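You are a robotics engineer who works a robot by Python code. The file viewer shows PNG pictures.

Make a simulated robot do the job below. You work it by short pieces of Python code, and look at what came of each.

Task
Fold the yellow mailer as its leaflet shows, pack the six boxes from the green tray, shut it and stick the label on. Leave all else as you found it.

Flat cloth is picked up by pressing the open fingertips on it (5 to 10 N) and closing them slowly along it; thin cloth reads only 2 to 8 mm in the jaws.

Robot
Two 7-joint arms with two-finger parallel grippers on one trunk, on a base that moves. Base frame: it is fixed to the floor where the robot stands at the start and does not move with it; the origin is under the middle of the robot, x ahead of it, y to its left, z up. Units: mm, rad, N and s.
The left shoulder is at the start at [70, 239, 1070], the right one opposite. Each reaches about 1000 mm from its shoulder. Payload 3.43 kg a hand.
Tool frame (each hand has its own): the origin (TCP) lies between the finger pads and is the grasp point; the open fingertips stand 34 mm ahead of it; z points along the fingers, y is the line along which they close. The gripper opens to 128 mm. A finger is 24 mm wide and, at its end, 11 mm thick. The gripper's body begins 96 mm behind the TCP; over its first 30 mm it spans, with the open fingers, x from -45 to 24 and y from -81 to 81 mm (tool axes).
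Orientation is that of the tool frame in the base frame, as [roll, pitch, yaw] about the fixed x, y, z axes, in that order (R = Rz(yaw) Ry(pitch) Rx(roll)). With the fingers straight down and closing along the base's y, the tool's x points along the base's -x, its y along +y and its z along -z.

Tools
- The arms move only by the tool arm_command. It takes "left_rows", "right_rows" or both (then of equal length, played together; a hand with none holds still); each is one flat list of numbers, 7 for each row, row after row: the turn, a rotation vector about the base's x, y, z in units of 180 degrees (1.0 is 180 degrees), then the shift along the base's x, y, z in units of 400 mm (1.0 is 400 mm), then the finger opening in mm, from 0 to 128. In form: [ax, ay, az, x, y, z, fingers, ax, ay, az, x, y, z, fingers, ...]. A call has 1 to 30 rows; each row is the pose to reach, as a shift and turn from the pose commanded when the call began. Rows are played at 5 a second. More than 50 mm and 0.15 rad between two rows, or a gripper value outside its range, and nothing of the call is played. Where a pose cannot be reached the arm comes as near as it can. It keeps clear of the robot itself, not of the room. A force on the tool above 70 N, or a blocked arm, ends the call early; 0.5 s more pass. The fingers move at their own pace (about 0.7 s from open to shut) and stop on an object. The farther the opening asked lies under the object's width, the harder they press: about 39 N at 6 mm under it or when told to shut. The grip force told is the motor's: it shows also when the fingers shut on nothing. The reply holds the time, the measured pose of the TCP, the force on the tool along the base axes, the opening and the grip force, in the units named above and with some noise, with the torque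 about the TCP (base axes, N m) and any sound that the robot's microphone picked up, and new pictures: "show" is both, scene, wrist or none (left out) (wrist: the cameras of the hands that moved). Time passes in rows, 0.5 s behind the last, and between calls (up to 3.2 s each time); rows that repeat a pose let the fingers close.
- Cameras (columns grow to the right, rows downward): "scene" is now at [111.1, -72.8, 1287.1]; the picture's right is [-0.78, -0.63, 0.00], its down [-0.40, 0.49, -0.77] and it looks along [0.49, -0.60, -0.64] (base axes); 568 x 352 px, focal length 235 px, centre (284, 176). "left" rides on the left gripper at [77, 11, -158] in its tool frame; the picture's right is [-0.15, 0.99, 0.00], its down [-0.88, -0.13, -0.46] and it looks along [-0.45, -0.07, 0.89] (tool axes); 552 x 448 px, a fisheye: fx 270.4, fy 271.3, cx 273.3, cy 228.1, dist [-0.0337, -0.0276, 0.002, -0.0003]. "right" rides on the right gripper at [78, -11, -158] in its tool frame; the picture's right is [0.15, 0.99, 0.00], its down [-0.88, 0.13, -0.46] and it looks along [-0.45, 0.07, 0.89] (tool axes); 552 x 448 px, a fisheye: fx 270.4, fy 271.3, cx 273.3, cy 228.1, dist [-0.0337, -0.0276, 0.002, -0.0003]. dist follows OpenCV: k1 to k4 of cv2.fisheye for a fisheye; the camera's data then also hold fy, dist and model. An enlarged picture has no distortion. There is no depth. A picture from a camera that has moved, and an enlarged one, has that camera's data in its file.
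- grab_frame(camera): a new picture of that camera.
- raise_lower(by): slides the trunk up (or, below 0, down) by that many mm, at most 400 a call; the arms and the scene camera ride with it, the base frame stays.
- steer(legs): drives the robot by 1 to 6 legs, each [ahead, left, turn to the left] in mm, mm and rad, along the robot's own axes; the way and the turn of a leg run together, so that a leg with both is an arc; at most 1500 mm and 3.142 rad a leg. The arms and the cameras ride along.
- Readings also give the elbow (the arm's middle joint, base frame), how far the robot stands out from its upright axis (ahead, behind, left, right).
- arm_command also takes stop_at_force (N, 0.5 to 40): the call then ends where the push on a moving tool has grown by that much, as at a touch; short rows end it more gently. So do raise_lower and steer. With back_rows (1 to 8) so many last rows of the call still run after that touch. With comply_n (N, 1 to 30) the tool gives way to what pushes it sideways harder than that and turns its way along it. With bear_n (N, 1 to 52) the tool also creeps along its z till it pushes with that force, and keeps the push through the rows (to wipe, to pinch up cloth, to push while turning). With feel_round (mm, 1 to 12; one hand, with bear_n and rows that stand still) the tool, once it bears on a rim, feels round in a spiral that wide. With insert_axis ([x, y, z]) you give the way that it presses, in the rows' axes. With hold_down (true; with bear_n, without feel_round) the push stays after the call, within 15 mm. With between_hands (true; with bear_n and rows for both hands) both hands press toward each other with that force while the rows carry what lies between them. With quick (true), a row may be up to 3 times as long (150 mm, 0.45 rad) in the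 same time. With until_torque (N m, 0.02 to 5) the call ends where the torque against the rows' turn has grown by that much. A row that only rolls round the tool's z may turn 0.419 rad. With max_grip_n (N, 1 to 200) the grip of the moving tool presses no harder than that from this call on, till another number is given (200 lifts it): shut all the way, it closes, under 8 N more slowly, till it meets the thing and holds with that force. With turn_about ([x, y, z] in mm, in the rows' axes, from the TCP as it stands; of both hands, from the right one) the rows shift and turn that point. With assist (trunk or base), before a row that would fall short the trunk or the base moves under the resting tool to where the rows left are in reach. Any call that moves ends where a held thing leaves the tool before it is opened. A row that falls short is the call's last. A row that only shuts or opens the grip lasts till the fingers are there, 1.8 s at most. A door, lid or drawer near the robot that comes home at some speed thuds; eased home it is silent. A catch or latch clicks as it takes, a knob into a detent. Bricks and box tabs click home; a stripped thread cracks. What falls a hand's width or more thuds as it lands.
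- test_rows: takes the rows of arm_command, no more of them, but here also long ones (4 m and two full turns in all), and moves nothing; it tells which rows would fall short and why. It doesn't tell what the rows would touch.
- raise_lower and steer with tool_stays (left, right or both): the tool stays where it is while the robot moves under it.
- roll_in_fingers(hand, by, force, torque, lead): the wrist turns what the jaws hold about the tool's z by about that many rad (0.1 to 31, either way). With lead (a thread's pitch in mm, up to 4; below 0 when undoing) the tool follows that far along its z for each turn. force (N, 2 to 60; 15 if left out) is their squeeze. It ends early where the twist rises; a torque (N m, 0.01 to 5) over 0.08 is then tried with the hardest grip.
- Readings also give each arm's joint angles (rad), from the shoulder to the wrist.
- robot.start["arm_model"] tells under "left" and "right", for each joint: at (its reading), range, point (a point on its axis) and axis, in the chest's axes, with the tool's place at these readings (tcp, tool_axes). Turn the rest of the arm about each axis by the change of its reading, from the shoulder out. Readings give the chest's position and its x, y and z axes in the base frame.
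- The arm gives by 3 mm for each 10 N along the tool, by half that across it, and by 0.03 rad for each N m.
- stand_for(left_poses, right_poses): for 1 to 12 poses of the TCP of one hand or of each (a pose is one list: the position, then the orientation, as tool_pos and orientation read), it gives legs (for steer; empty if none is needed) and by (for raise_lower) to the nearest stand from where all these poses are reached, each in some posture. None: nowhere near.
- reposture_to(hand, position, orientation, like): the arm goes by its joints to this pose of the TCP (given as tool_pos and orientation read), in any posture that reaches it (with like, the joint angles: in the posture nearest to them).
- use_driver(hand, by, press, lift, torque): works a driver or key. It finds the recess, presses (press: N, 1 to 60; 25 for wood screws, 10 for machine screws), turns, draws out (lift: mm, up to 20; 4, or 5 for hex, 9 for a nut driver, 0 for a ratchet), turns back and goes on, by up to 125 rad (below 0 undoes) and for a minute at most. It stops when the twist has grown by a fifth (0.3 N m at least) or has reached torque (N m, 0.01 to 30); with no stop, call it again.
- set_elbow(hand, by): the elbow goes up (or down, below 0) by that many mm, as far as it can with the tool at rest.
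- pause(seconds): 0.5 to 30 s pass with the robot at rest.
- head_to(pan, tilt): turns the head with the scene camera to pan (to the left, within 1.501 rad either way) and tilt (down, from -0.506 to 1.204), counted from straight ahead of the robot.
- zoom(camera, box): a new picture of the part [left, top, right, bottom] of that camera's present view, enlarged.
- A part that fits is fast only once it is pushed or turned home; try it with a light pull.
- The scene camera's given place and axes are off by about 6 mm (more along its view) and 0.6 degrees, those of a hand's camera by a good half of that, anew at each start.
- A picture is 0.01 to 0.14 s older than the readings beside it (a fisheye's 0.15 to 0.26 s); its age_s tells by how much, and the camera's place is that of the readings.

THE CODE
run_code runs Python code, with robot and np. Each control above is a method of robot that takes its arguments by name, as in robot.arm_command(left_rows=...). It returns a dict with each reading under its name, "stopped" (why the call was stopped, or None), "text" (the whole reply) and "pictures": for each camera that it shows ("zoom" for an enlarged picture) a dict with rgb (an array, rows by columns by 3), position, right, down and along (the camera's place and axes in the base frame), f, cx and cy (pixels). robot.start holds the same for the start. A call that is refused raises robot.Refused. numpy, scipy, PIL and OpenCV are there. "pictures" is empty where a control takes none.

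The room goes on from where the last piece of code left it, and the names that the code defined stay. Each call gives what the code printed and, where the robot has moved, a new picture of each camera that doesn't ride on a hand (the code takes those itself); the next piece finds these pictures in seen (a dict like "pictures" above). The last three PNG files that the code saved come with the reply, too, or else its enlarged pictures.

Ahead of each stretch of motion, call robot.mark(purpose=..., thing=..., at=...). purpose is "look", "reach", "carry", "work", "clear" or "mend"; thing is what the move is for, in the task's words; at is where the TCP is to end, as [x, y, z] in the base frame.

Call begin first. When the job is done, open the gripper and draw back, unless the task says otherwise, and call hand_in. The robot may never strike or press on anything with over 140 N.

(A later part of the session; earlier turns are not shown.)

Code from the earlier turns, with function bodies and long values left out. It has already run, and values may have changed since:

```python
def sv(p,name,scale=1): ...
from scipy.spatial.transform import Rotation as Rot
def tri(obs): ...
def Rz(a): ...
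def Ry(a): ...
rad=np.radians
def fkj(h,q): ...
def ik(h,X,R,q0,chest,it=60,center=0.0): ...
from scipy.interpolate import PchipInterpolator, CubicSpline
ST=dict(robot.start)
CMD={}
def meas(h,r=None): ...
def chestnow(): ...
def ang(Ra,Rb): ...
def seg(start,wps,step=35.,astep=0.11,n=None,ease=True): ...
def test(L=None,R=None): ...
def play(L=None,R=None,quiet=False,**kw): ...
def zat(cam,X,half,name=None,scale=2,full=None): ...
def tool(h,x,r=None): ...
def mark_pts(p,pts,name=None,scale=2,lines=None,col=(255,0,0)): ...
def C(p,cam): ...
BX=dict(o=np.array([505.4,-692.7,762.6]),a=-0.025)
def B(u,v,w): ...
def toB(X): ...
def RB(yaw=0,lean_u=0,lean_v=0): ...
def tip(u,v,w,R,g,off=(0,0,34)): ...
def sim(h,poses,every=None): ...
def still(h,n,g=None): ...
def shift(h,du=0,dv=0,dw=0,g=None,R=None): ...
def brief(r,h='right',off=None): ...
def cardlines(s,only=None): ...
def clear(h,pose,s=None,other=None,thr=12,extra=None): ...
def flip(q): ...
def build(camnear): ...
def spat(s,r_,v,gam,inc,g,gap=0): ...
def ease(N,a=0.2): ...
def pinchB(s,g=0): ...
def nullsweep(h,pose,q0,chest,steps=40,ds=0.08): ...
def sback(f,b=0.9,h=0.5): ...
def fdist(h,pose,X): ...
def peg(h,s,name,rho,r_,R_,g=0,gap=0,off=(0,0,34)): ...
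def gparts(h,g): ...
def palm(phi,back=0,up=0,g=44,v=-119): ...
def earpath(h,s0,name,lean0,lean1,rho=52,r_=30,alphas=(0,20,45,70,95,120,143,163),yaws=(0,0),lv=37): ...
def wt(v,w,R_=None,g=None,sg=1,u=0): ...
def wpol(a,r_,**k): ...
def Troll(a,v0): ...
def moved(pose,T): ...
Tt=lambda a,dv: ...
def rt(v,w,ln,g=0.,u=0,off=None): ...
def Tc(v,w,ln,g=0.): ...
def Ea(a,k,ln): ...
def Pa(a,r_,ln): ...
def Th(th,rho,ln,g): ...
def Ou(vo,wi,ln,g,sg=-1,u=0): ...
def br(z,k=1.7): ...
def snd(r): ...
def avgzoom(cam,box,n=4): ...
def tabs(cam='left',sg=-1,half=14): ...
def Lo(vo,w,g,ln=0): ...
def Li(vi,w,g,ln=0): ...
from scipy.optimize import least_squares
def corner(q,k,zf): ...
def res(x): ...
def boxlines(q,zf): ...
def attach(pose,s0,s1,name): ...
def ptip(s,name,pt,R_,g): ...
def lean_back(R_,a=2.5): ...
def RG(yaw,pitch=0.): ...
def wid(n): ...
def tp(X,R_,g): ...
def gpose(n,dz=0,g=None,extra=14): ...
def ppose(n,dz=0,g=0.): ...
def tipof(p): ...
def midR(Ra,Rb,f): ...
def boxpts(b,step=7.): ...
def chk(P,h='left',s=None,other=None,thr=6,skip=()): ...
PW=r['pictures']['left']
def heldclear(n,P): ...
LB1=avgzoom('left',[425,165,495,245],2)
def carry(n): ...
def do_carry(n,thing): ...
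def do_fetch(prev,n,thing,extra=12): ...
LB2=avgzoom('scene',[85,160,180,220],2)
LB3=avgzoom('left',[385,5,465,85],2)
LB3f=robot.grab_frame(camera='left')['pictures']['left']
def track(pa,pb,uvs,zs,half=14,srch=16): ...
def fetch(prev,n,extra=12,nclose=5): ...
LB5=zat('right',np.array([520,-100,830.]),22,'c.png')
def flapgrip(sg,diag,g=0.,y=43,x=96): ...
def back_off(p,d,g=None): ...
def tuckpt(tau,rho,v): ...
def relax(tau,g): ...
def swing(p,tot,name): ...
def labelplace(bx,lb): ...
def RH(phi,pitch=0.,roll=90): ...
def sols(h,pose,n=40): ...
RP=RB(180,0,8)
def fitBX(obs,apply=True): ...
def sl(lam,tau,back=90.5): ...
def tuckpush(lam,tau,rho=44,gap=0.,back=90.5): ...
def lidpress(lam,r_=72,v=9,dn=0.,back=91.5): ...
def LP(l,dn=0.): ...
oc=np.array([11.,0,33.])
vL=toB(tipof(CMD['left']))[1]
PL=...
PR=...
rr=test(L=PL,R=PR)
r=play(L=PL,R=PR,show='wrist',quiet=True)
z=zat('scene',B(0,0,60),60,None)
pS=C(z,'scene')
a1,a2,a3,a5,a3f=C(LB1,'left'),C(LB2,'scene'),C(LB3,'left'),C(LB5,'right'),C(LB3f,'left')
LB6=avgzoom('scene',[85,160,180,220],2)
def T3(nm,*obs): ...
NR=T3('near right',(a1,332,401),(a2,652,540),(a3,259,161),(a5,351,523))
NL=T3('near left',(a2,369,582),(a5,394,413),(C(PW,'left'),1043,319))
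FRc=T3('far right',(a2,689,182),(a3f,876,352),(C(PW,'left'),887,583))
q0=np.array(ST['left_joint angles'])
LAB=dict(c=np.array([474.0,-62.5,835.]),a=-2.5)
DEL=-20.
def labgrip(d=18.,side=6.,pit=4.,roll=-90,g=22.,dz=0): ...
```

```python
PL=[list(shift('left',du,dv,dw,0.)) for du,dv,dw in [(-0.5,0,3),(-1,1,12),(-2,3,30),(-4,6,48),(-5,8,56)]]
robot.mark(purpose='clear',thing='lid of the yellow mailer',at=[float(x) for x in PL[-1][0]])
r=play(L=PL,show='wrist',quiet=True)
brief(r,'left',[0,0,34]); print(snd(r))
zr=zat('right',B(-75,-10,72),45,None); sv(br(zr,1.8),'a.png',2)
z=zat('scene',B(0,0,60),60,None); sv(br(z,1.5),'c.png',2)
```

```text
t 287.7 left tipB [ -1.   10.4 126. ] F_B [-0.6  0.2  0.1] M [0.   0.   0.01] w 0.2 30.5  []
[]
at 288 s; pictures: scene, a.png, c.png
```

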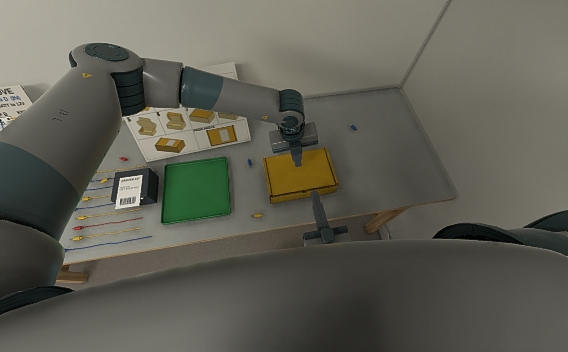

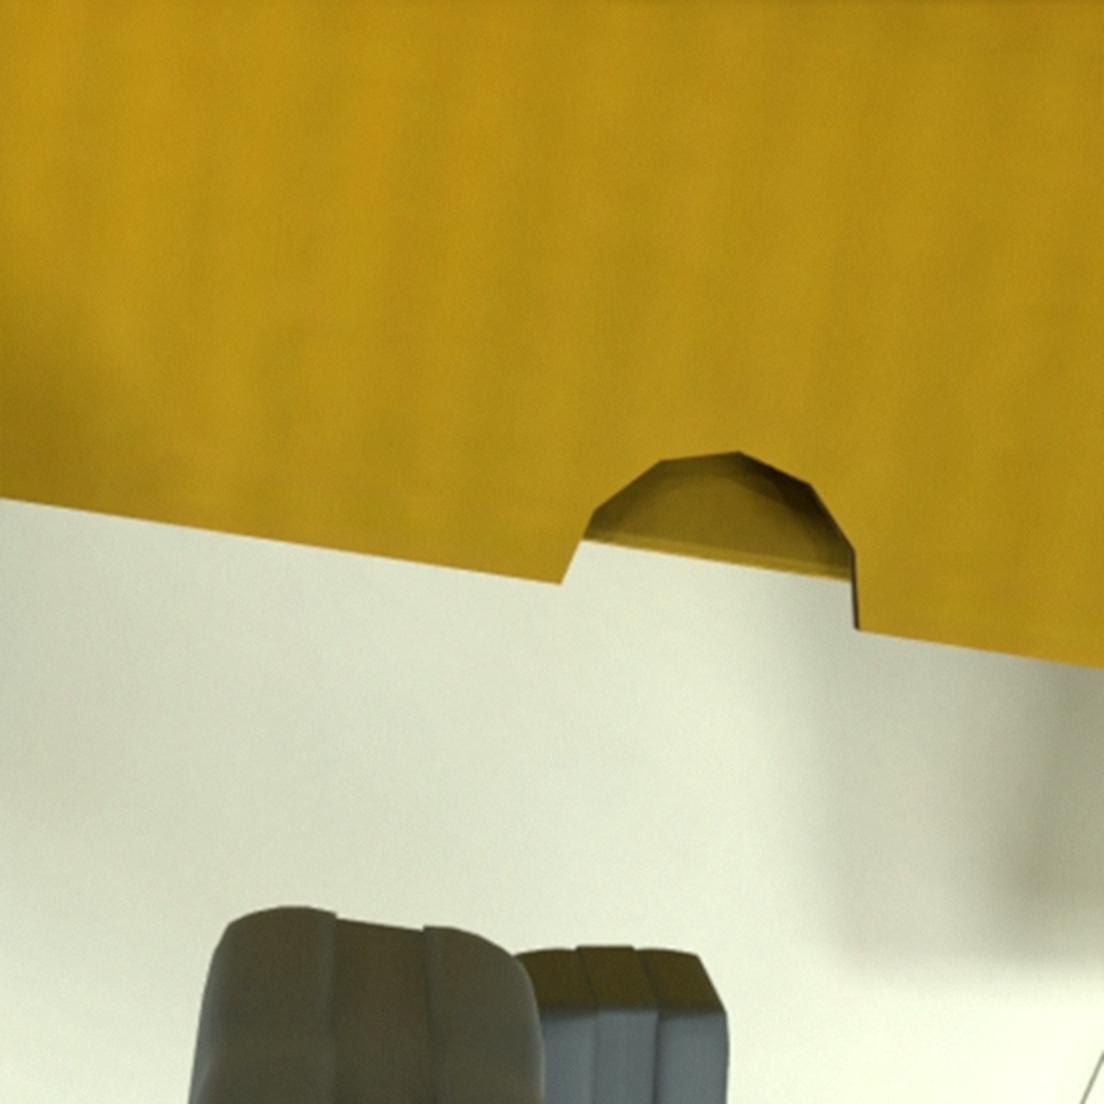

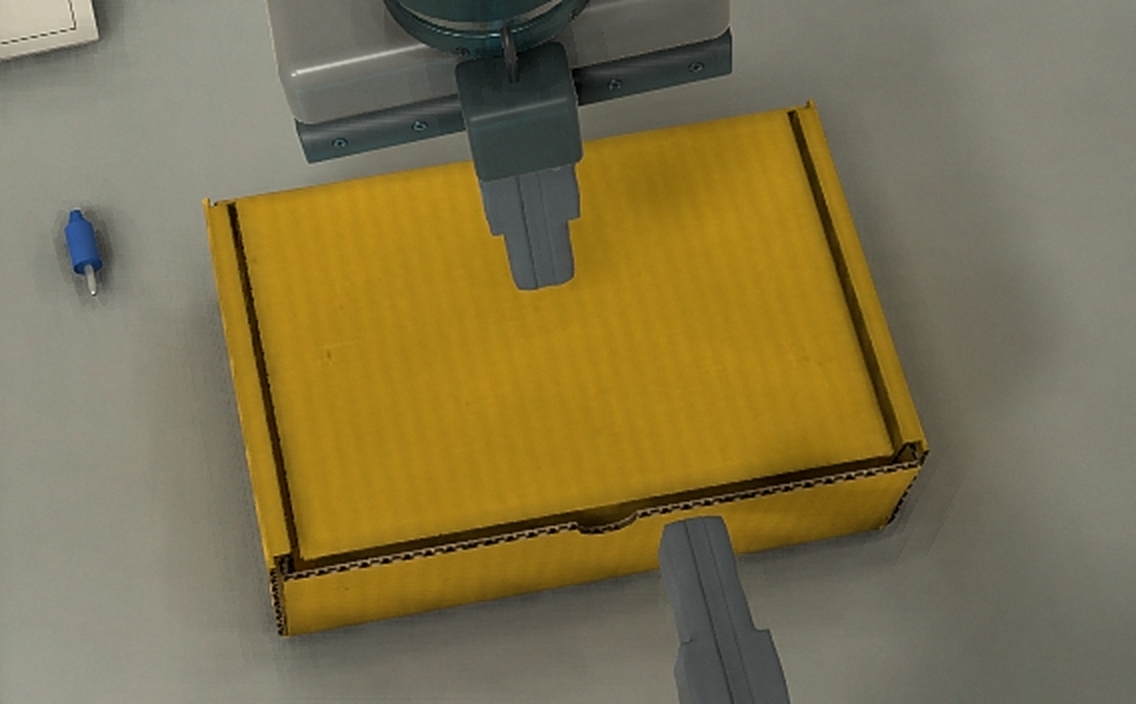

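```python
def fkpose(h,q,g):
    x,r_,P_,J=fkj(h,q); cp,cR=chestnow(); return [cR@x+cp,cR@r_,g],(cR@P_.T).T+cp
sC=sl(-1.3,86,91.5)
q0=np.array(ST['left_joint angles'])
Gpre=labgrip(d=-22,g=26.)
qg,e,_=ik('left',Gpre[0],Gpre[1],[0.45,1.1,-1.9,1.39,-1.7,-1.31,1.38],chestnow(),it=80); print(qg,e)
Gvia=labgrip(d=-62,g=26.,dz=32,pit=12,side=-12)
qv,e,_=ik('left',Gvia[0],Gvia[1],qg,chestnow(),it=80); print(qv,e)
def jpath(h,qs,gs,start,end,step=42,astep=0.135):
    qs=np.array(qs); d=np.r_[0,np.cumsum(np.abs(np.diff(qs,axis=0)).max(1))]; F_=PchipInterpolator(d,qs,axis=0)
    ts=np.linspace(0,d[-1],300); PP=[fkpose(h,F_(t),float(np.interp(t,d,gs)))[0] for t in ts]
    e0=start[0]-PP[0][0]; e1=end[0]-PP[-1][0]; r0=Rot.from_matrix(start[1]@PP[0][1].T).as_rotvec(); r1=Rot.from_matrix(end[1]@PP[-1][1].T).as_rotvec()
    for p,t in zip(PP,ts/d[-1]): p[0]=p[0]+e0*(1-t)+e1*t; p[1]=Rot.from_rotvec(r0*(1-t)+r1*t).as_matrix()@p[1]
    c=np.r_[0,np.cumsum([max(np.linalg.norm(PP[i+1][0]-PP[i][0])/step,ang(PP[i+1][1],PP[i][1])/astep) for i in range(len(PP)-1)])]
    N=int(np.ceil(c[-1]/0.92)); idx=[int(np.argmin(np.abs(c-f*c[-1]))) for f in ease(N,0.08)]
    return [PP[i] for i in idx],[F_(ts[i]) for i in idx]
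PL,QL=jpath('left',[q0,qv,qg],[26,26,26],CMD['left'],Gpre)
for p in PL: p[2]=26.
print(len(PL))
for p,q in zip(PL,QL): print(tipof(p).round(),(p[0]+p[1]@[0,0,-236]).round(),fkpose('left',q,0)[1][3].round(),clear('left',p,sC,CMD['right'],thr=25))
```

```text
[ 0.39  1.11 -1.91  1.41 -1.71 -1.38  1.35] 0.008081196937206473
[ 0.41  1.27 -1.95  1.71 -1.68 -1.25  1.23] 0.06881758793175316
20
[ 495. -631.  881.] [ 503. -586. 1147.] [ 506. -269. 1274.] 
[ 497. -606.  858.] [ 517. -540. 1119.] [ 499. -228. 1255.] f-/lid:18
[ 496. -578.  836.] [ 525. -489. 1089.] [ 487. -184. 1237.] f-/eFL:23 f-/eBL:22 f+/lid:4 f-/lid:-4 f-/dL:9 f-/oL:19 f-/sL:13 f-/iL:13
[ 495. -547.  815.] [ 526. -434. 1058.] [ 469. -140. 1220.] f+/eFL:24 f-/eFL:-2 f+/eBL:18 f-/eBL:0 f+/lid:-5 f-/lid:13 f+/dL:6 f-/dL:4 f+/oL:15 f-/oL:-4 f+/sL:10 f-/sL:4 f+/iL:10 f-/iL:0
[ 493. -512.  795.] [ 518. -377. 1028.] [ 445.  -96. 1206.] f+/eFL:1 f+/eBL:2 f+/lid:18 f+/dL:6 f+/oL:-2 f+/sL:7 f+/iL:3 table:21
[ 490. -477.  779.] [ 503. -324. 1001.] [ 420.  -57. 1197.] table:4
[ 487. -441.  767.] [ 484. -275.  979.] [ 393.  -23. 1191.] f-/tray:10 table:-10
[ 483. -403.  757.] [ 459. -226.  960.] [ 364.    8. 1189.] f+/tray:7 f-/tray:-2 table:-21
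[ 478. -365.  751.] [ 432. -183.  945.] [ 337.   34. 1189.] f+/tray:-1 body/tray:23 table:-28
[ 472. -325.  748.] [ 401. -143.  934.] [ 309.   57. 1193.] f-/tray:13 body/tray:8 cam/disp:11 table:-32
[ 465. -285.  748.] [ 369. -105.  926.] [ 282.   78. 1199.] f-/tray:-1 body/tray:18 cam/disp:4 table:-32
[ 457. -245.  753.] [336. -72. 921.] [ 258.   95. 1206.] f+/tray:25 f-/tray:-7 cam/disp:25 table:-28
[ 448. -206.  762.] [302. -42. 919.] [ 235.  109. 1215.] f+/tray:19 f-/tray:-6 table:-20
[ 439. -168.  775.] [268. -16. 918.] [ 214.  120. 1224.] f+/tray:14 f-/tray:-5 table:-7
[ 429. -132.  796.] [233.   7. 920.] [ 195.  130. 1233.] f-/tray:9 table:13
[ 420. -102.  821.] [202.  22. 921.] [ 181.  136. 1239.] 
[414. -82. 848.] [179.  29. 920.] [ 172.  138. 1241.] 
[418. -65. 866.] [171.  35. 908.] [ 171.  135. 1231.] 
[443. -56. 842.] [194.  46. 867.] [ 183.  116. 1197.] 
[452. -56. 835.] [203.  48. 853.] [ 187.  109. 1185.] f+/disp:18 f-/disp:19 table:15
at 288 s; pictures: none, as the robot has not moved
```

```python
ts=np.linspace(0,1,40)
def qpath(x,t):
    b=np.array([np.sin(np.pi*t),np.sin(2*np.pi*t),np.sin(3*np.pi*t)]); q=q0+(qg-q0)*t; q=q.copy(); q[:4]+=x.reshape(4,3)@b; return q
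X0,X1=tipof(CMD['left']),tipof(Gpre)
ctrl=np.array([X0,X0+[-12,150,22],[455,-260,905],[425,-120,888],[418,-62,856],X1]); dd=np.r_[0,np.cumsum(np.linalg.norm(np.diff(ctrl,axis=0),axis=1)**0.75)]; CP=PchipInterpolator(dd/dd[-1],ctrl,axis=0)
def res(x): return np.r_[np.concatenate([tipof(fkpose('left',qpath(x,t),0)[0])-CP(t) for t in ts]),x*25]
so=least_squares(res,np.zeros(12)); print(so.x.round(2))
PL,QL=jpath('left',[qpath(so.x,t) for t in ts],[26]*len(ts),CMD['left'],Gpre)
for p in PL: p[2]=26.
RV=RB(0,-6,-3)
Wt=tip(36,-20,128,RV,0.)
PR=still('right',5)+seg(CMD['right'],[tip(-100,-26,128,RB(0,-74,0),0.),tip(-45,-26,145,RB(0,-42,-2),0.),Wt],step=30,astep=0.125)
print(len(PL),len(PR))
for i,(p,q) in enumerate(zip(PL,QL)): print(tipof(p).round(),q.round(2),clear('left',p,sC,PR[min(i,len(PR)-1)],thr=25),'|',clear('right',PR[min(i,len(PR)-1)],sC,None,thr=22))
o=sim('left',PL); o=sim('right',PR); rr=test(L=PL,R=PR)
```

```text
[-0.13  0.41 -0.12  0.63 -0.07 -0.01  0.21 -0.36  0.14  0.56 -0.03  0.05]
20 19
[ 494. -629.  890.] [ 1.34  0.11 -1.94  1.67 -1.86  1.03  1.68]  | 
[ 492. -599.  892.] [ 1.35  0.24 -1.95  1.75 -1.85  0.91  1.66]  | 
[ 489. -563.  899.] [ 1.35  0.38 -1.97  1.84 -1.84  0.77  1.64]  | 
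[ 487. -527.  906.] [ 1.35  0.52 -2.    1.91 -1.83  0.64  1.63]  | 
[ 486. -489.  911.] [ 1.34  0.65 -2.03  1.96 -1.83  0.51  1.61]  | 
[ 485. -457.  913.] [ 1.32  0.77 -2.05  1.99 -1.82  0.39  1.59]  | 
[ 483. -427.  913.] [ 1.28  0.87 -2.06  2.01 -1.81  0.28  1.58]  | 
[ 480. -397.  911.] [ 1.22  0.97 -2.05  2.02 -1.81  0.18  1.56]  | 
[ 476. -367.  908.] [ 1.12  1.07 -2.01  2.03 -1.8   0.07  1.55]  | 
[ 470. -337.  905.] [ 1.01  1.15 -1.95  2.03 -1.79 -0.04  1.53]  | 
[ 463. -305.  903.] [ 0.86  1.22 -1.86  2.03 -1.79 -0.15  1.52]  | 
[ 454. -271.  901.] [ 0.69  1.29 -1.74  2.03 -1.78 -0.26  1.5 ]  | 
[ 445. -229.  902.] [ 0.46  1.34 -1.59  2.02 -1.77 -0.4   1.48]  | 
[ 438. -190.  902.] [ 0.25  1.37 -1.44  2.   -1.76 -0.55  1.46]  | 
[ 433. -149.  898.] [ 0.07  1.37 -1.33  1.95 -1.75 -0.71  1.44]  | 
[ 428. -111.  885.] [-0.    1.34 -1.32  1.87 -1.74 -0.88  1.42]  | 
[424. -79. 862.] [ 0.04  1.28 -1.44  1.74 -1.73 -1.05  1.39]  | 
[431. -61. 840.] [ 0.21  1.19 -1.67  1.57 -1.72 -1.23  1.37]  | 
[446. -56. 835.] [ 0.35  1.13 -1.86  1.45 -1.71 -1.34  1.35] f+/disp:24 table:17 | 
[452. -56. 835.] [ 0.39  1.11 -1.91  1.41 -1.71 -1.38  1.35] f+/disp:18 f-/disp:19 table:15 | 
left n 20 maxerr 0.3 qend [ 0.42  1.11 -1.96  1.41 -1.69 -1.4   1.34] margin [1.57 0.51 0.58 0.48 1.   0.61 1.34] elbow y min -265.0 z min 1185.0 end [ 193.  107. 1185.]
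right n 19 maxerr 7.4 qend [ 0.36  0.24 -0.46  1.92  0.42 -1.98  0.55] margin [0.46 0.49 2.01 0.12 0.83 0.03 0.94] elbow y min -870.0 z min 978.0 end [ 236. -831. 1009.]
every row is in reach
at 288 s; pictures: scene
```

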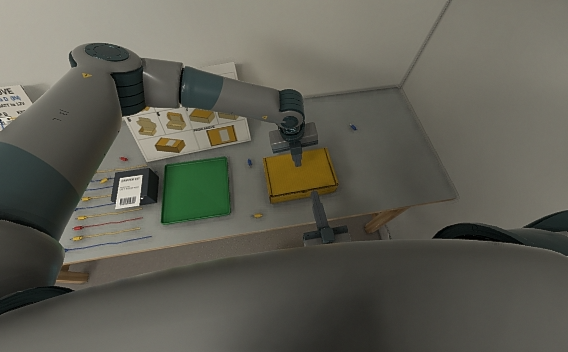

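```python
RV=RB(0,-10,-5); Wt=tip(36,-20,128,RV,0.)
PR=still('right',5)+seg(CMD['right'],[tip(-100,-26,128,RB(0,-74,0),0.),tip(-45,-26,145,RB(0,-44,-2),0.),Wt],step=30,astep=0.115)
rr=test(L=PL,R=PR); assert 'every row is in reach' in rr['text']
robot.mark(purpose='reach',thing='label',at=[float(x) for x in PL[-1][0]])
r=play(L=PL,R=PR,show='wrist',quiet=True)
print(tool('left',[0,0,34]).round(1),r['left_contact_force'],r['left_joint angles'],r['left_elbow'],r['stopped']); brief(r,'right',[0,0,34]); print(snd(r),r['right_joint angles'],r['right_elbow'])
def lablines(L=115.5,W=76.):
    c=lambda a,b:LAB['c']+Rz(rad(LAB['a']))@np.array([a,b,0.])
    return [[c(0,W/2),c(0,-W/2),c(L,-W/2),c(L,W/2),c(0,W/2)],[c(25.5,50),c(25.5,-50)]]
mark_pts(br(C(r['pictures']['left'],'left'),1.3),[],'b.png',2,lines=lablines())
LZ=zat('left',LAB['c']+[10,0,0],45,None); mark_pts(br(C(LZ,'left'),1.5),[tool('left',[0,13,34]),tool('left',[0,-13,34])],'a.png',2,lines=lablines())
mark_pts(br(C(r['pictures']['right'],'right'),1.3),[],'c.png',2,lines=cardlines(sC,['lid','sL','sR','front']))
```

```text
every row is in reach
[452.  -56.3 835. ] [-0.3, 0.8, 0.0] [0.412, 1.119, -1.941, 1.426, -1.705, -1.388, 1.328] [190.3, 108.7, 1186.3] None
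t 293.3 right tipB [ 39.  -19.4 126.7] F_B [0.4 0.9 0.1] M [0.01 0.01 0.01] w 0.0 29.8  []
[] [0.274, 0.143, -0.33, 1.981, 0.274, -1.984, 0.407] [204.9, -794.6, 987.7]
at 293 s; pictures: scene, b.png, a.png, c.png
```

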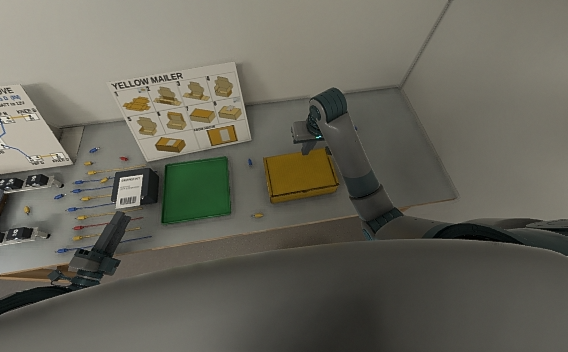

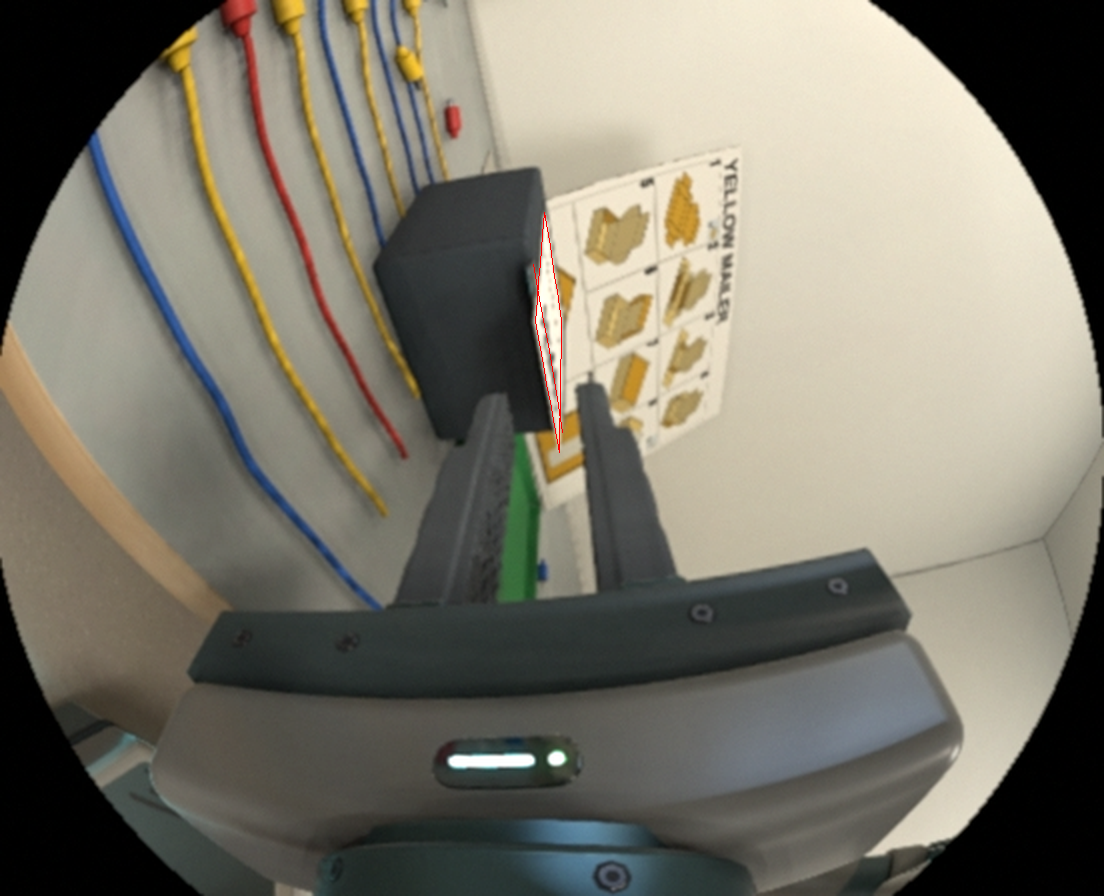

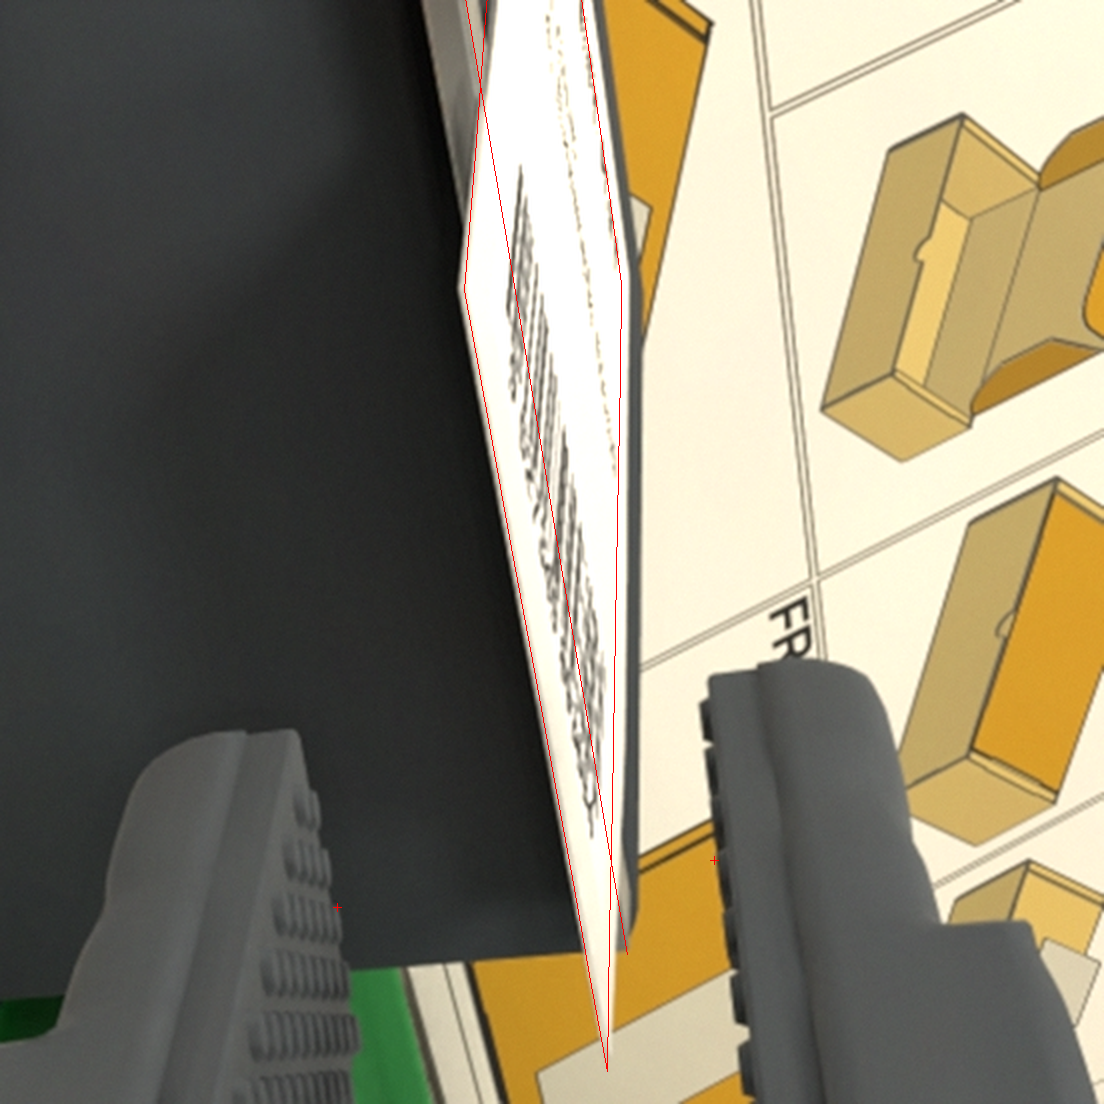

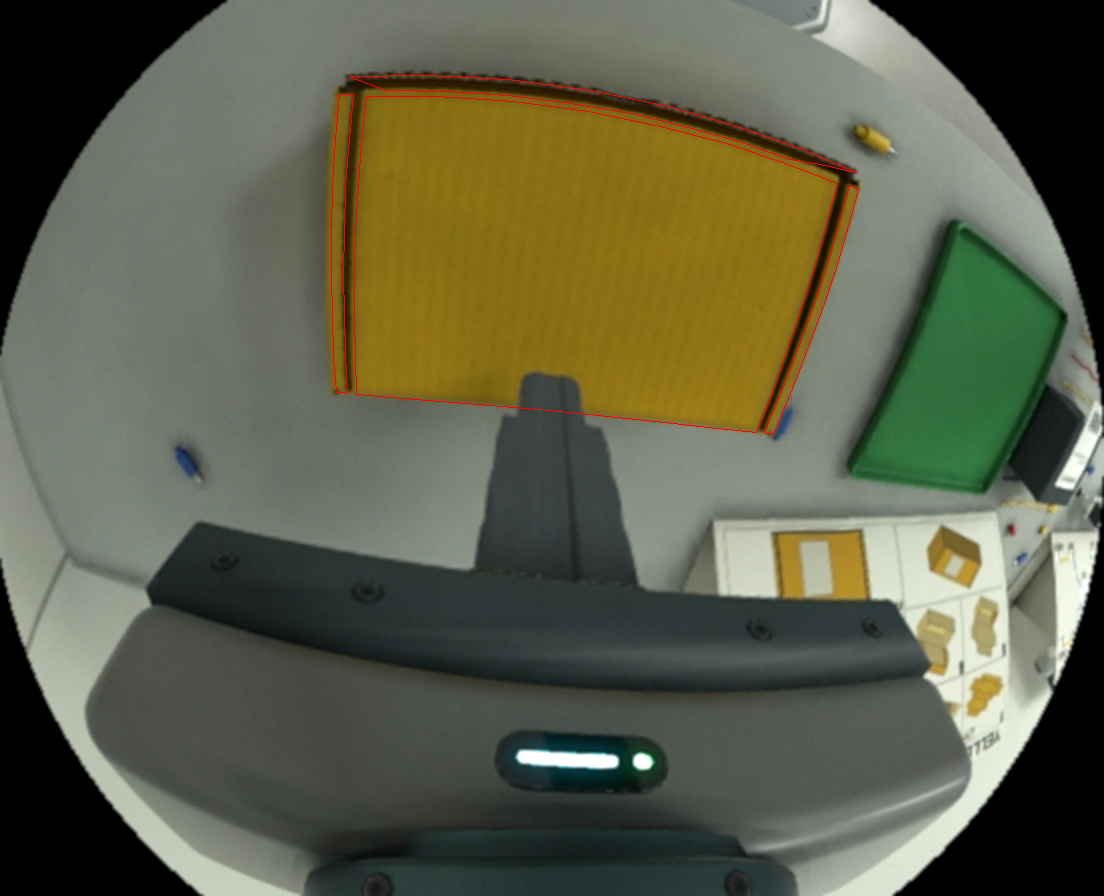

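```python
G=labgrip(d=17.5,pit=3.,g=26.,dz=-0.3)
PG=seg(CMD['left'],[G],step=12)
def Mlab(pose_R_tip):
    pass
# label frame when gripped flat: x along the label, origin at the near edge's middle
Rl0=Rz(rad(LAB['a']))@Ry(rad(3.)); relR=Rl0.T@G[1]; relT=np.array([17.5,6.,0.])
def labpose(Xnear,yaw,pit,g=0.):
    Rl=Rz(yaw)@Ry(rad(pit)); return tp(np.array(Xnear)+Rl@relT,Rl@relR,g)
def placepose(pit,lift=0.,wl=73.3,g=0.):
    Rl=Rz(BX['a'])@Ry(rad(pit)); far=B(57.7,-20,wl+0.4+lift); return labpose(far-Rl@np.array([115.5,0,0]),BX['a'],pit,g)
Pp=placepose(8.5); print(toB(tipof(Pp)).round(1),clear('left',Pp,sC,CMD['right'],thr=30))
up1=labpose(LAB['c']+[-14,0,22],rad(LAB['a']),1); up2=labpose(LAB['c']+[-30,-70,45],rad(-3),2); mid=labpose([432,-380,886],rad(-3),3); pre=placepose(5,26)
PC=seg([G[0],G[1],0.],[up1,up2,mid,pre,Pp],step=42)
print(len(PC))
for p in PC[::2]: print(tipof(p).round(),clear('left',p,sC,CMD['right'],thr=20))
o=sim('left',PG+PC); rr=test(L=PG+PC); print(o[-1][2].round())
```

```text
[-39.2 -14.   88.2] f+/front:22 f-/front:7 f+/lid:17 f-/lid:6 f+/tuck:23 f-/tuck:8
20
[487. -57. 843.] f+/disp:-2 f-/disp:-1 table:19
[466. -89. 874.] f-/disp:18
[ 458. -169.  881.] 
[ 453. -244.  884.] 
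[ 450. -320.  885.] 
[ 450. -397.  885.] 
[ 451. -492.  884.] 
[ 452. -587.  881.] 
[ 453. -653.  875.] 
[ 455. -665.  859.] f-/front:14 f-/lid:14 f-/tuck:16
left n 25 maxerr 0.2 qend [ 0.36  0.11 -1.71  1.52 -1.13 -1.32  0.22] margin [1.51 0.52 0.63 0.61 1.15 0.63 1.63] elbow y min -248.0 z min 985.0 end [ 238. -248.  985.]
every row is in reach
[[  88. -331. 1389.]
 [  92. -255. 1389.]
 [ 138. -243. 1269.]
 [ 238. -248.  985.]
 [ 236. -348.  933.]
 [ 205. -570.  888.]
 [ 256. -589.  880.]]
at 293 s; pictures: scene
```

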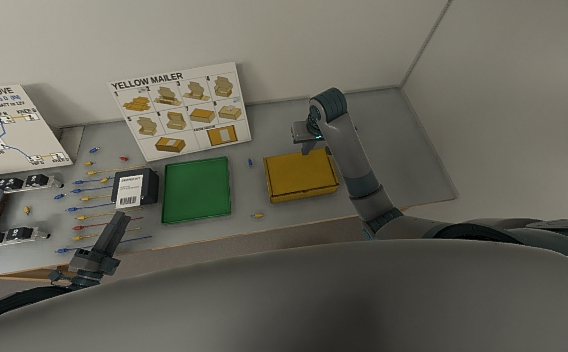

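```python
np.set_printoptions(precision=1,suppress=True)
for p in PG+PC:
    print(tipof(p), Rot.from_matrix(p[1]).as_euler('xyz',degrees=True), p[2])
for n in ['up1','up2','mid','pre','Pp','G']:
    p=globals()[n]; print(n,tipof(p),toB(tipof(p)),p[2])
print(relT,relR,DEL)
fl=robot.grab_frame(camera='left')['pictures']['left']
mark_pts(C(fl,'left'),[],'a.png',2,lines=lablines())
fs=robot.grab_frame(camera='scene')['pictures']['scene']
sv(fs,'b.png',2)
fr=robot.grab_frame(camera='right')['pictures']['right']
sv(fr,'c.png',2)
```

```text
[456.  -55.7 835. ] [93.7  1.3 67.5] 26.0
[466.4 -56.2 834.9] [93.4  1.2 67.5] 26.0
[477.7 -56.7 834.8] [93.2  1.1 67.5] 26.0
[488.  -57.1 834.7] [92.9  1.1 67.5] 26.0
[491.7 -57.3 834.7] [92.8  1.  67.5] 26.0
[486.7 -57.3 842.6] [92.2  0.8 67.5] 0.0
[475.7 -58.2 859.6] [91.   0.4 67.5] 0.0
[466.5 -89.3 873.6] [91.5  0.5 67.2] 0.0
[ 461.3 -132.3  879.7] [91.9  0.7 67. ] 0.0
[ 458.2 -168.9  881.4] [92.   0.7 67. ] 0.0
[ 455.6 -206.2  882.8] [92.2  0.8 67. ] 0.0
[ 453.3 -244.   883.8] [92.3  0.8 67. ] 0.0
[ 451.6 -282.1  884.5] [92.5  0.9 67. ] 0.0
[ 450.4 -320.3  884.9] [92.6  1.  67. ] 0.0
[ 449.8 -358.3  885.1] [92.8  1.  67. ] 0.0
[ 449.8 -397.3  885. ] [93.   1.1 67.2] 0.0
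[ 450.1 -442.8  884.5] [93.2  1.2 67.5] 0.0
[ 450.5 -492.2  883.8] [93.4  1.3 67.8] 0.0
[ 451.1 -541.6  882.5] [93.7  1.3 68.1] 0.0
[ 451.7 -587.4  880.8] [93.9  1.4 68.5] 0.0
[ 452.5 -625.7  878.4] [94.2  1.5 68.8] 0.0
[ 453.4 -652.8  875.3] [94.4  1.6 69.1] 0.0
[ 454.3 -664.7  871.5] [94.6  1.7 69.4] 0.0
[ 455.  -665.1  858.6] [96.9  2.5 69.5] 0.0
[ 455.2 -665.1  850.5] [98.   2.9 69.6] 0.0
up1 [477.7 -57.3 856.7] [-23.2 594.1  94.4] 0.0
up2 [ 461.8 -127.4  879.4] [-38.4 523.7 117.1] 0.0
mid [ 449.8 -374.9  885.1] [-47.8 276.1 122.8] 0.0
pre [ 454.5 -665.1  870.5] [-39.9 -14.  108.2] 0.0
Pp [ 455.2 -665.1  850.5] [-39.2 -14.   88.2] 0.0
G [491.7 -57.3 834.7] [ -9.2 594.2  72.4] 26.0
[17.5  6.   0. ] [[ 0.3  0.   0.9]
 [ 0.9  0.  -0.3]
 [-0.   1.  -0. ]] -20.0
at 293 s; pictures: a.png, b.png, c.png
```

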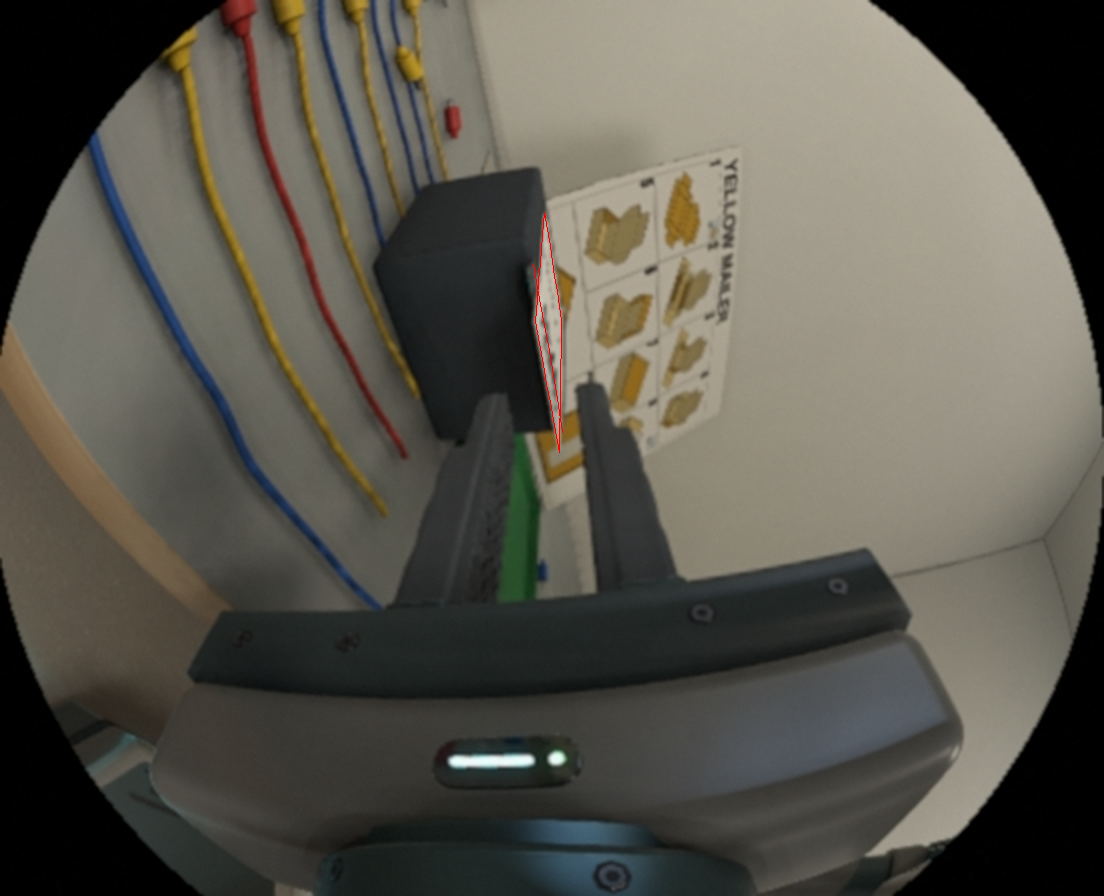

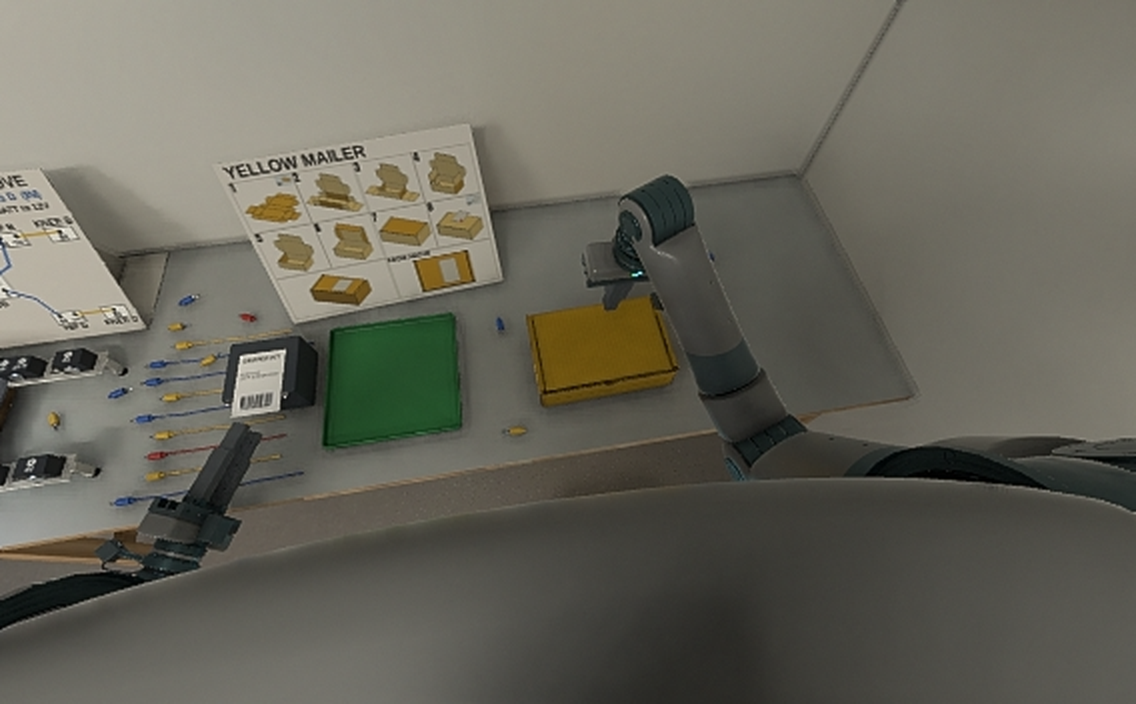

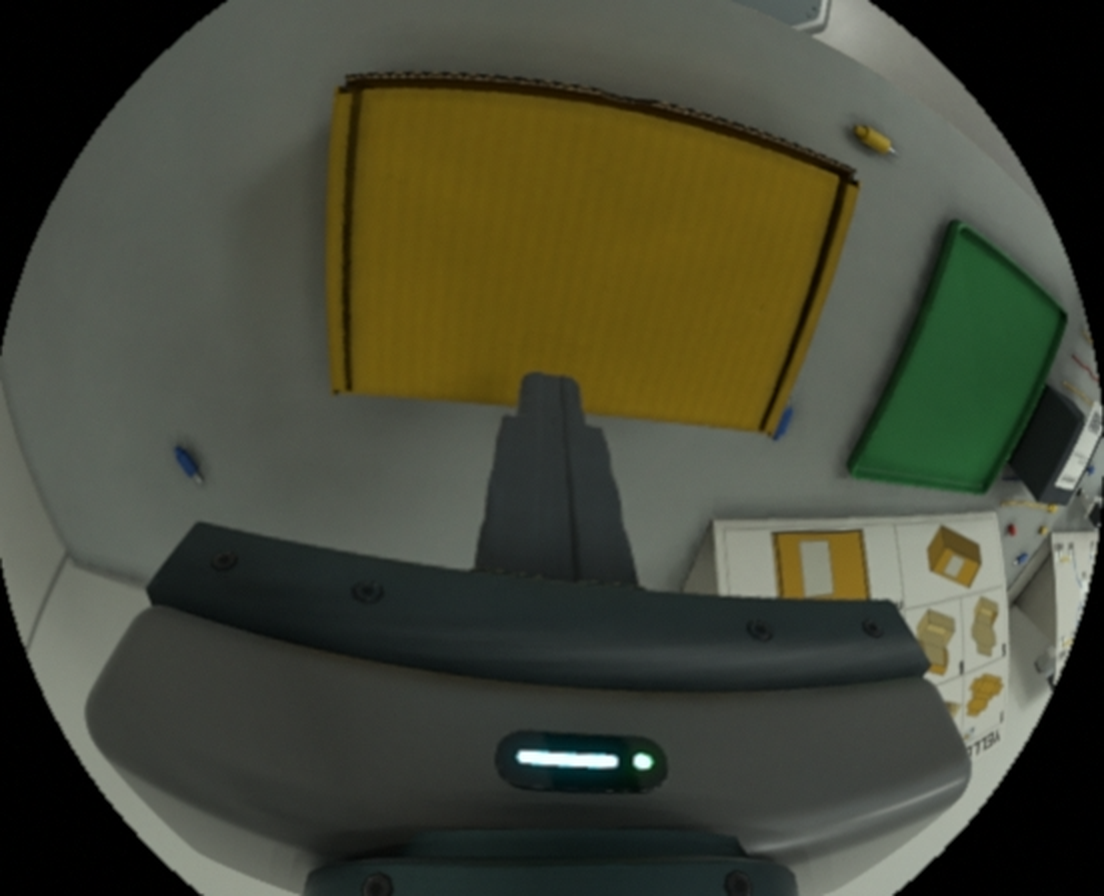

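```python
z=avgzoom('scene',[140,95,262,170],4); sv(br(z,1.3),'a.png',2)
z=avgzoom('right',[345,240,465,330],4); sv(br(z,1.5),'b.png',2)
z=avgzoom('left',[220,90,340,230],4); sv(br(z,1.5),'c.png',2)
```

```text
at 293 s; pictures: a.png, b.png, c.png
```

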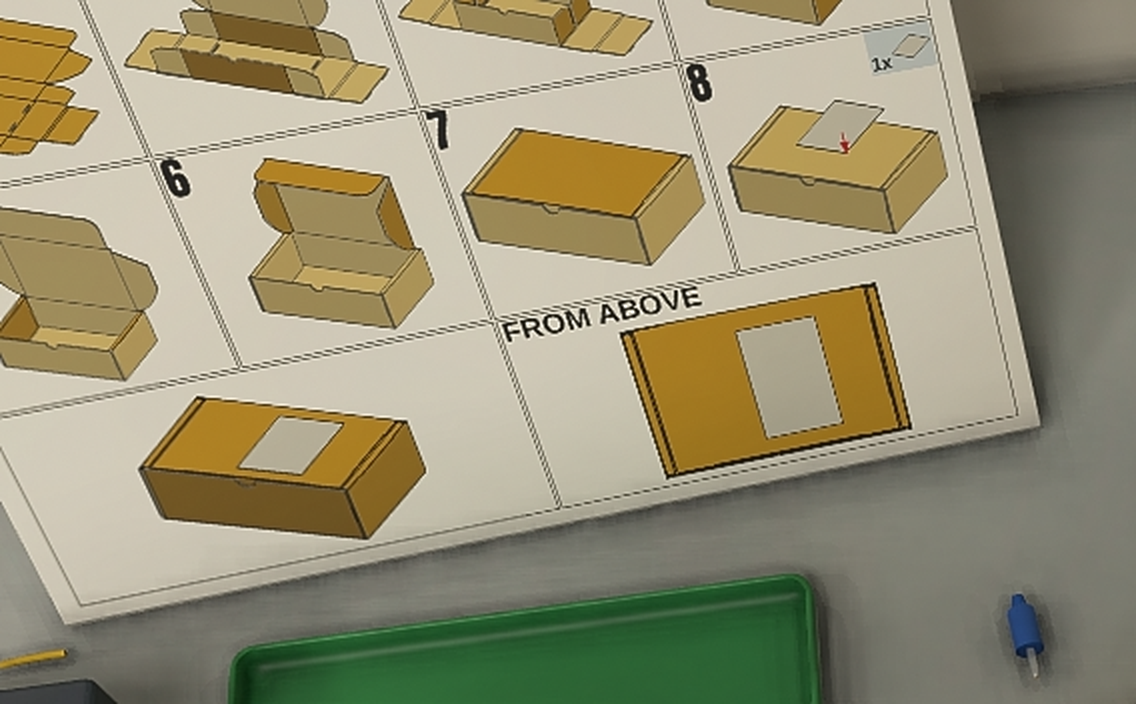

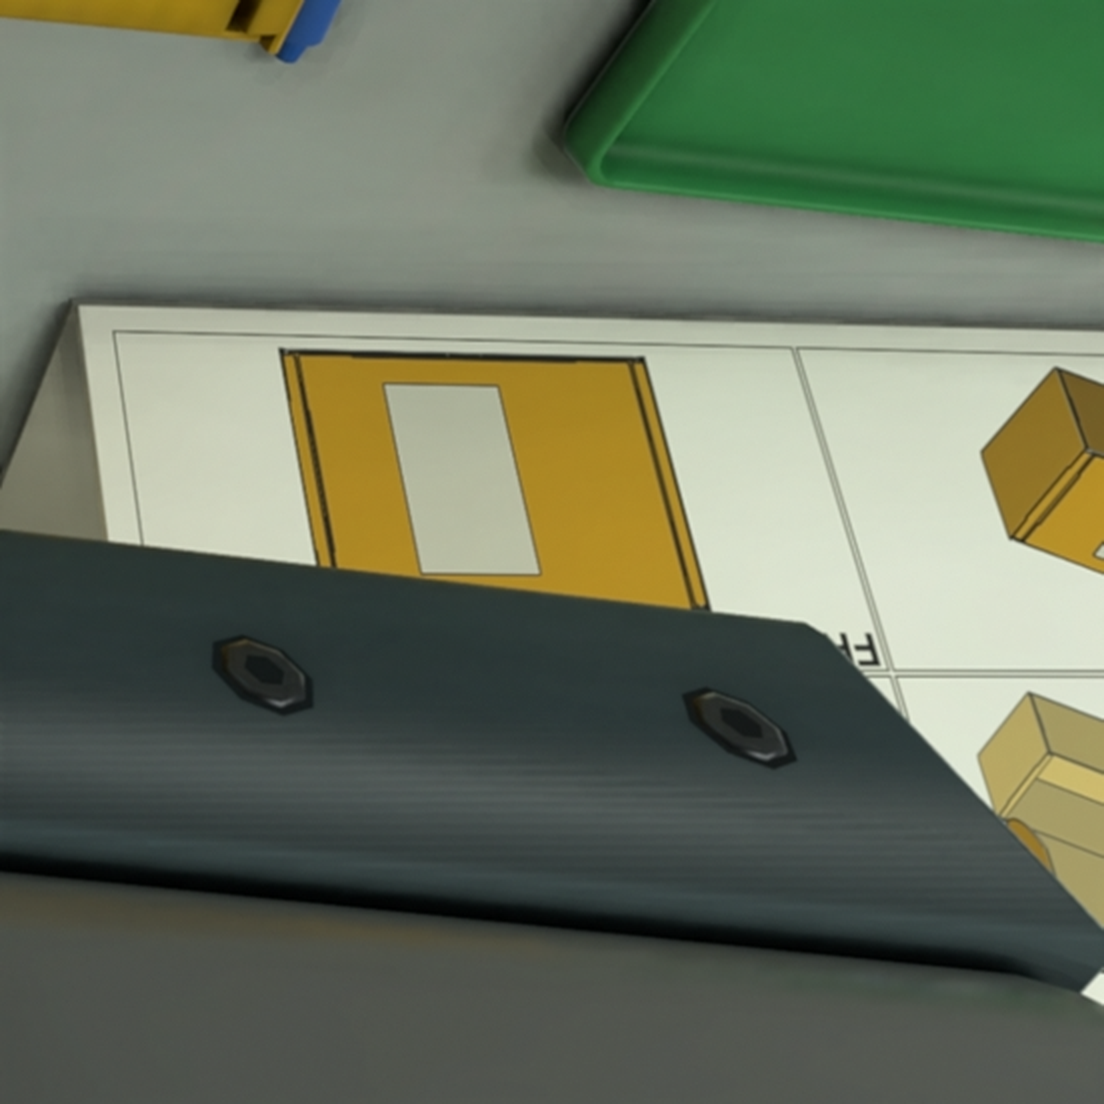

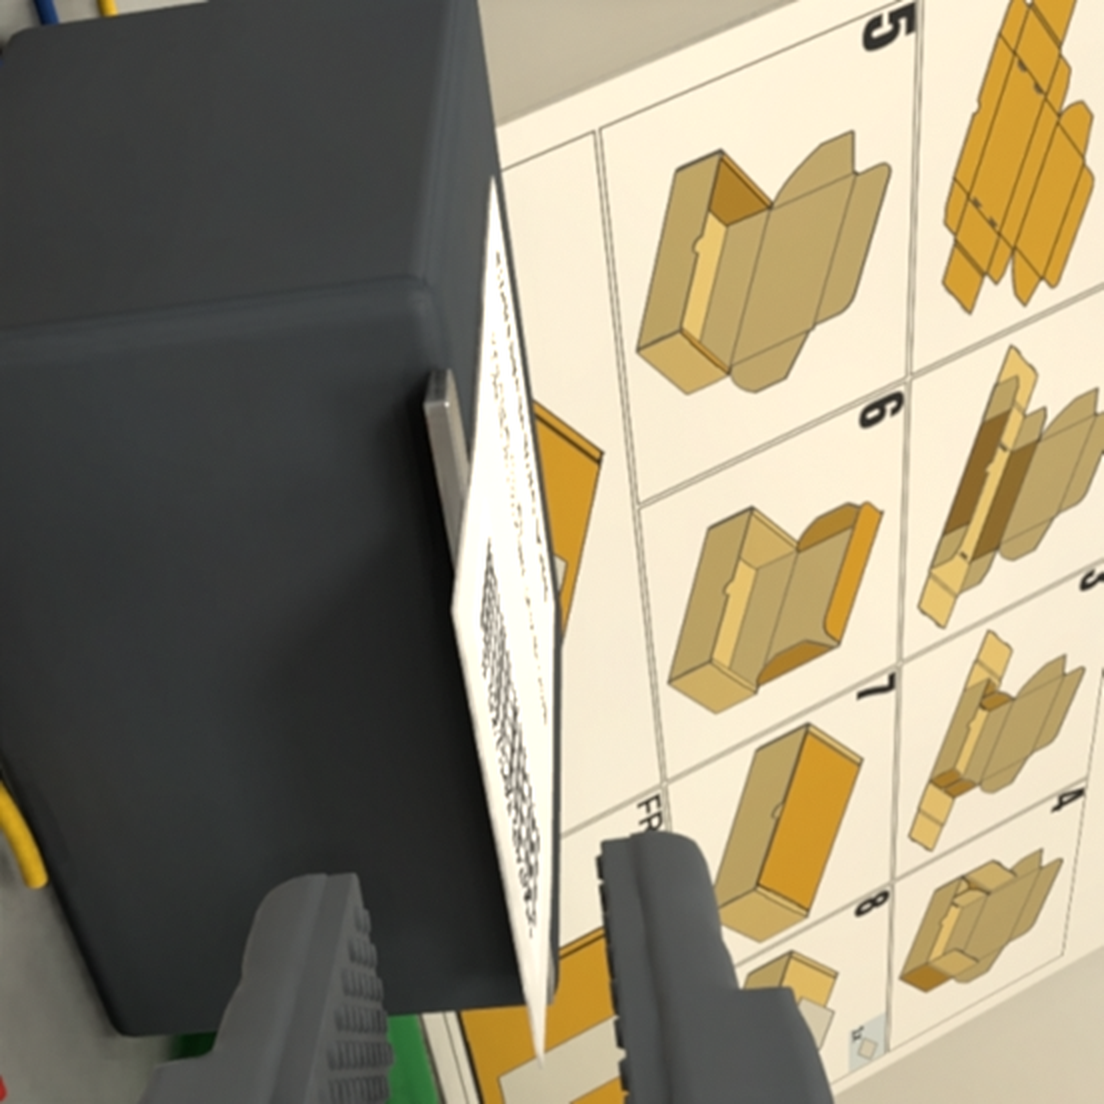

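```python
robot.mark(purpose='reach',thing='the label',at=[float(x) for x in G[0]])
PG2=[[p[0],p[1],g] for p,g in zip(PG,[26,26,26,26,26])]+[[G[0],G[1],0.]]*2
r=play(L=PG2,quiet=True,show='none')
print(r['text'])
print(tipof([*meas('left'),0]))
fl=robot.grab_frame(camera='left')['pictures']['left']
mark_pts(C(fl,'left'),[],'a.png',2,lines=lablines())
z=avgzoom('left',[215,95,345,235],3); sv(br(z,1.5),'b.png',2)
z=zat('scene',LAB['c']+np.array([40,0,0]),50,'c.png')
```

```text
time: 295.4
left_tool_pos: [461.4, -43.7, 837.1]
left_orientation: [1.611, 0.012, 1.177]
left_contact_force: [-1.2, -0.2, 5.5]
left_mean force: [-0.78, 0.18, 4.03]
left_moment: [-0.13, -0.24, -0.03]
left_grip_width: 0.5
left_grip_force: 39.0
left_joint angles: [0.45, 1.086, -1.909, 1.363, -1.707, -1.353, 1.374]
left_elbow: [204.1, 100.9, 1180.4]
right_tool_pos: [527.2, -674.0, 922.3]
right_orientation: [3.062, 0.177, 3.116]
right_contact_force: [-0.5, 0.7, 0.0]
right_mean force: [0.48, -0.18, 0.21]
right_moment: [-0.01, -0.02, -0.02]
right_grip_width: 0.0
right_grip_force: 30.4
right_joint angles: [0.274, 0.143, -0.33, 1.981, 0.274, -1.983, 0.407]
right_elbow: [204.9, -794.6, 987.7]
left joints allow a turn about the tool's z of: [4.363, -1.571]
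trunk travel left (down, up): [-868.0, 72.0]
robot x, y, heading: [5.1, -494.0, -0.063]
stands out: [555.0, 299.0, 680.0, 357.0]
chest position: [11.6, -492.4, 1389.2]
chest axes: [[0.9983, -0.0586, -0.002], [0.0586, 0.9983, -0.0012], [0.002, 0.0011, 1.0]]
head pan, tilt: [-0.15, 1.101]
[492.8 -56.8 835.7]
at 295 s; pictures: scene, a.png, b.png, c.png
```

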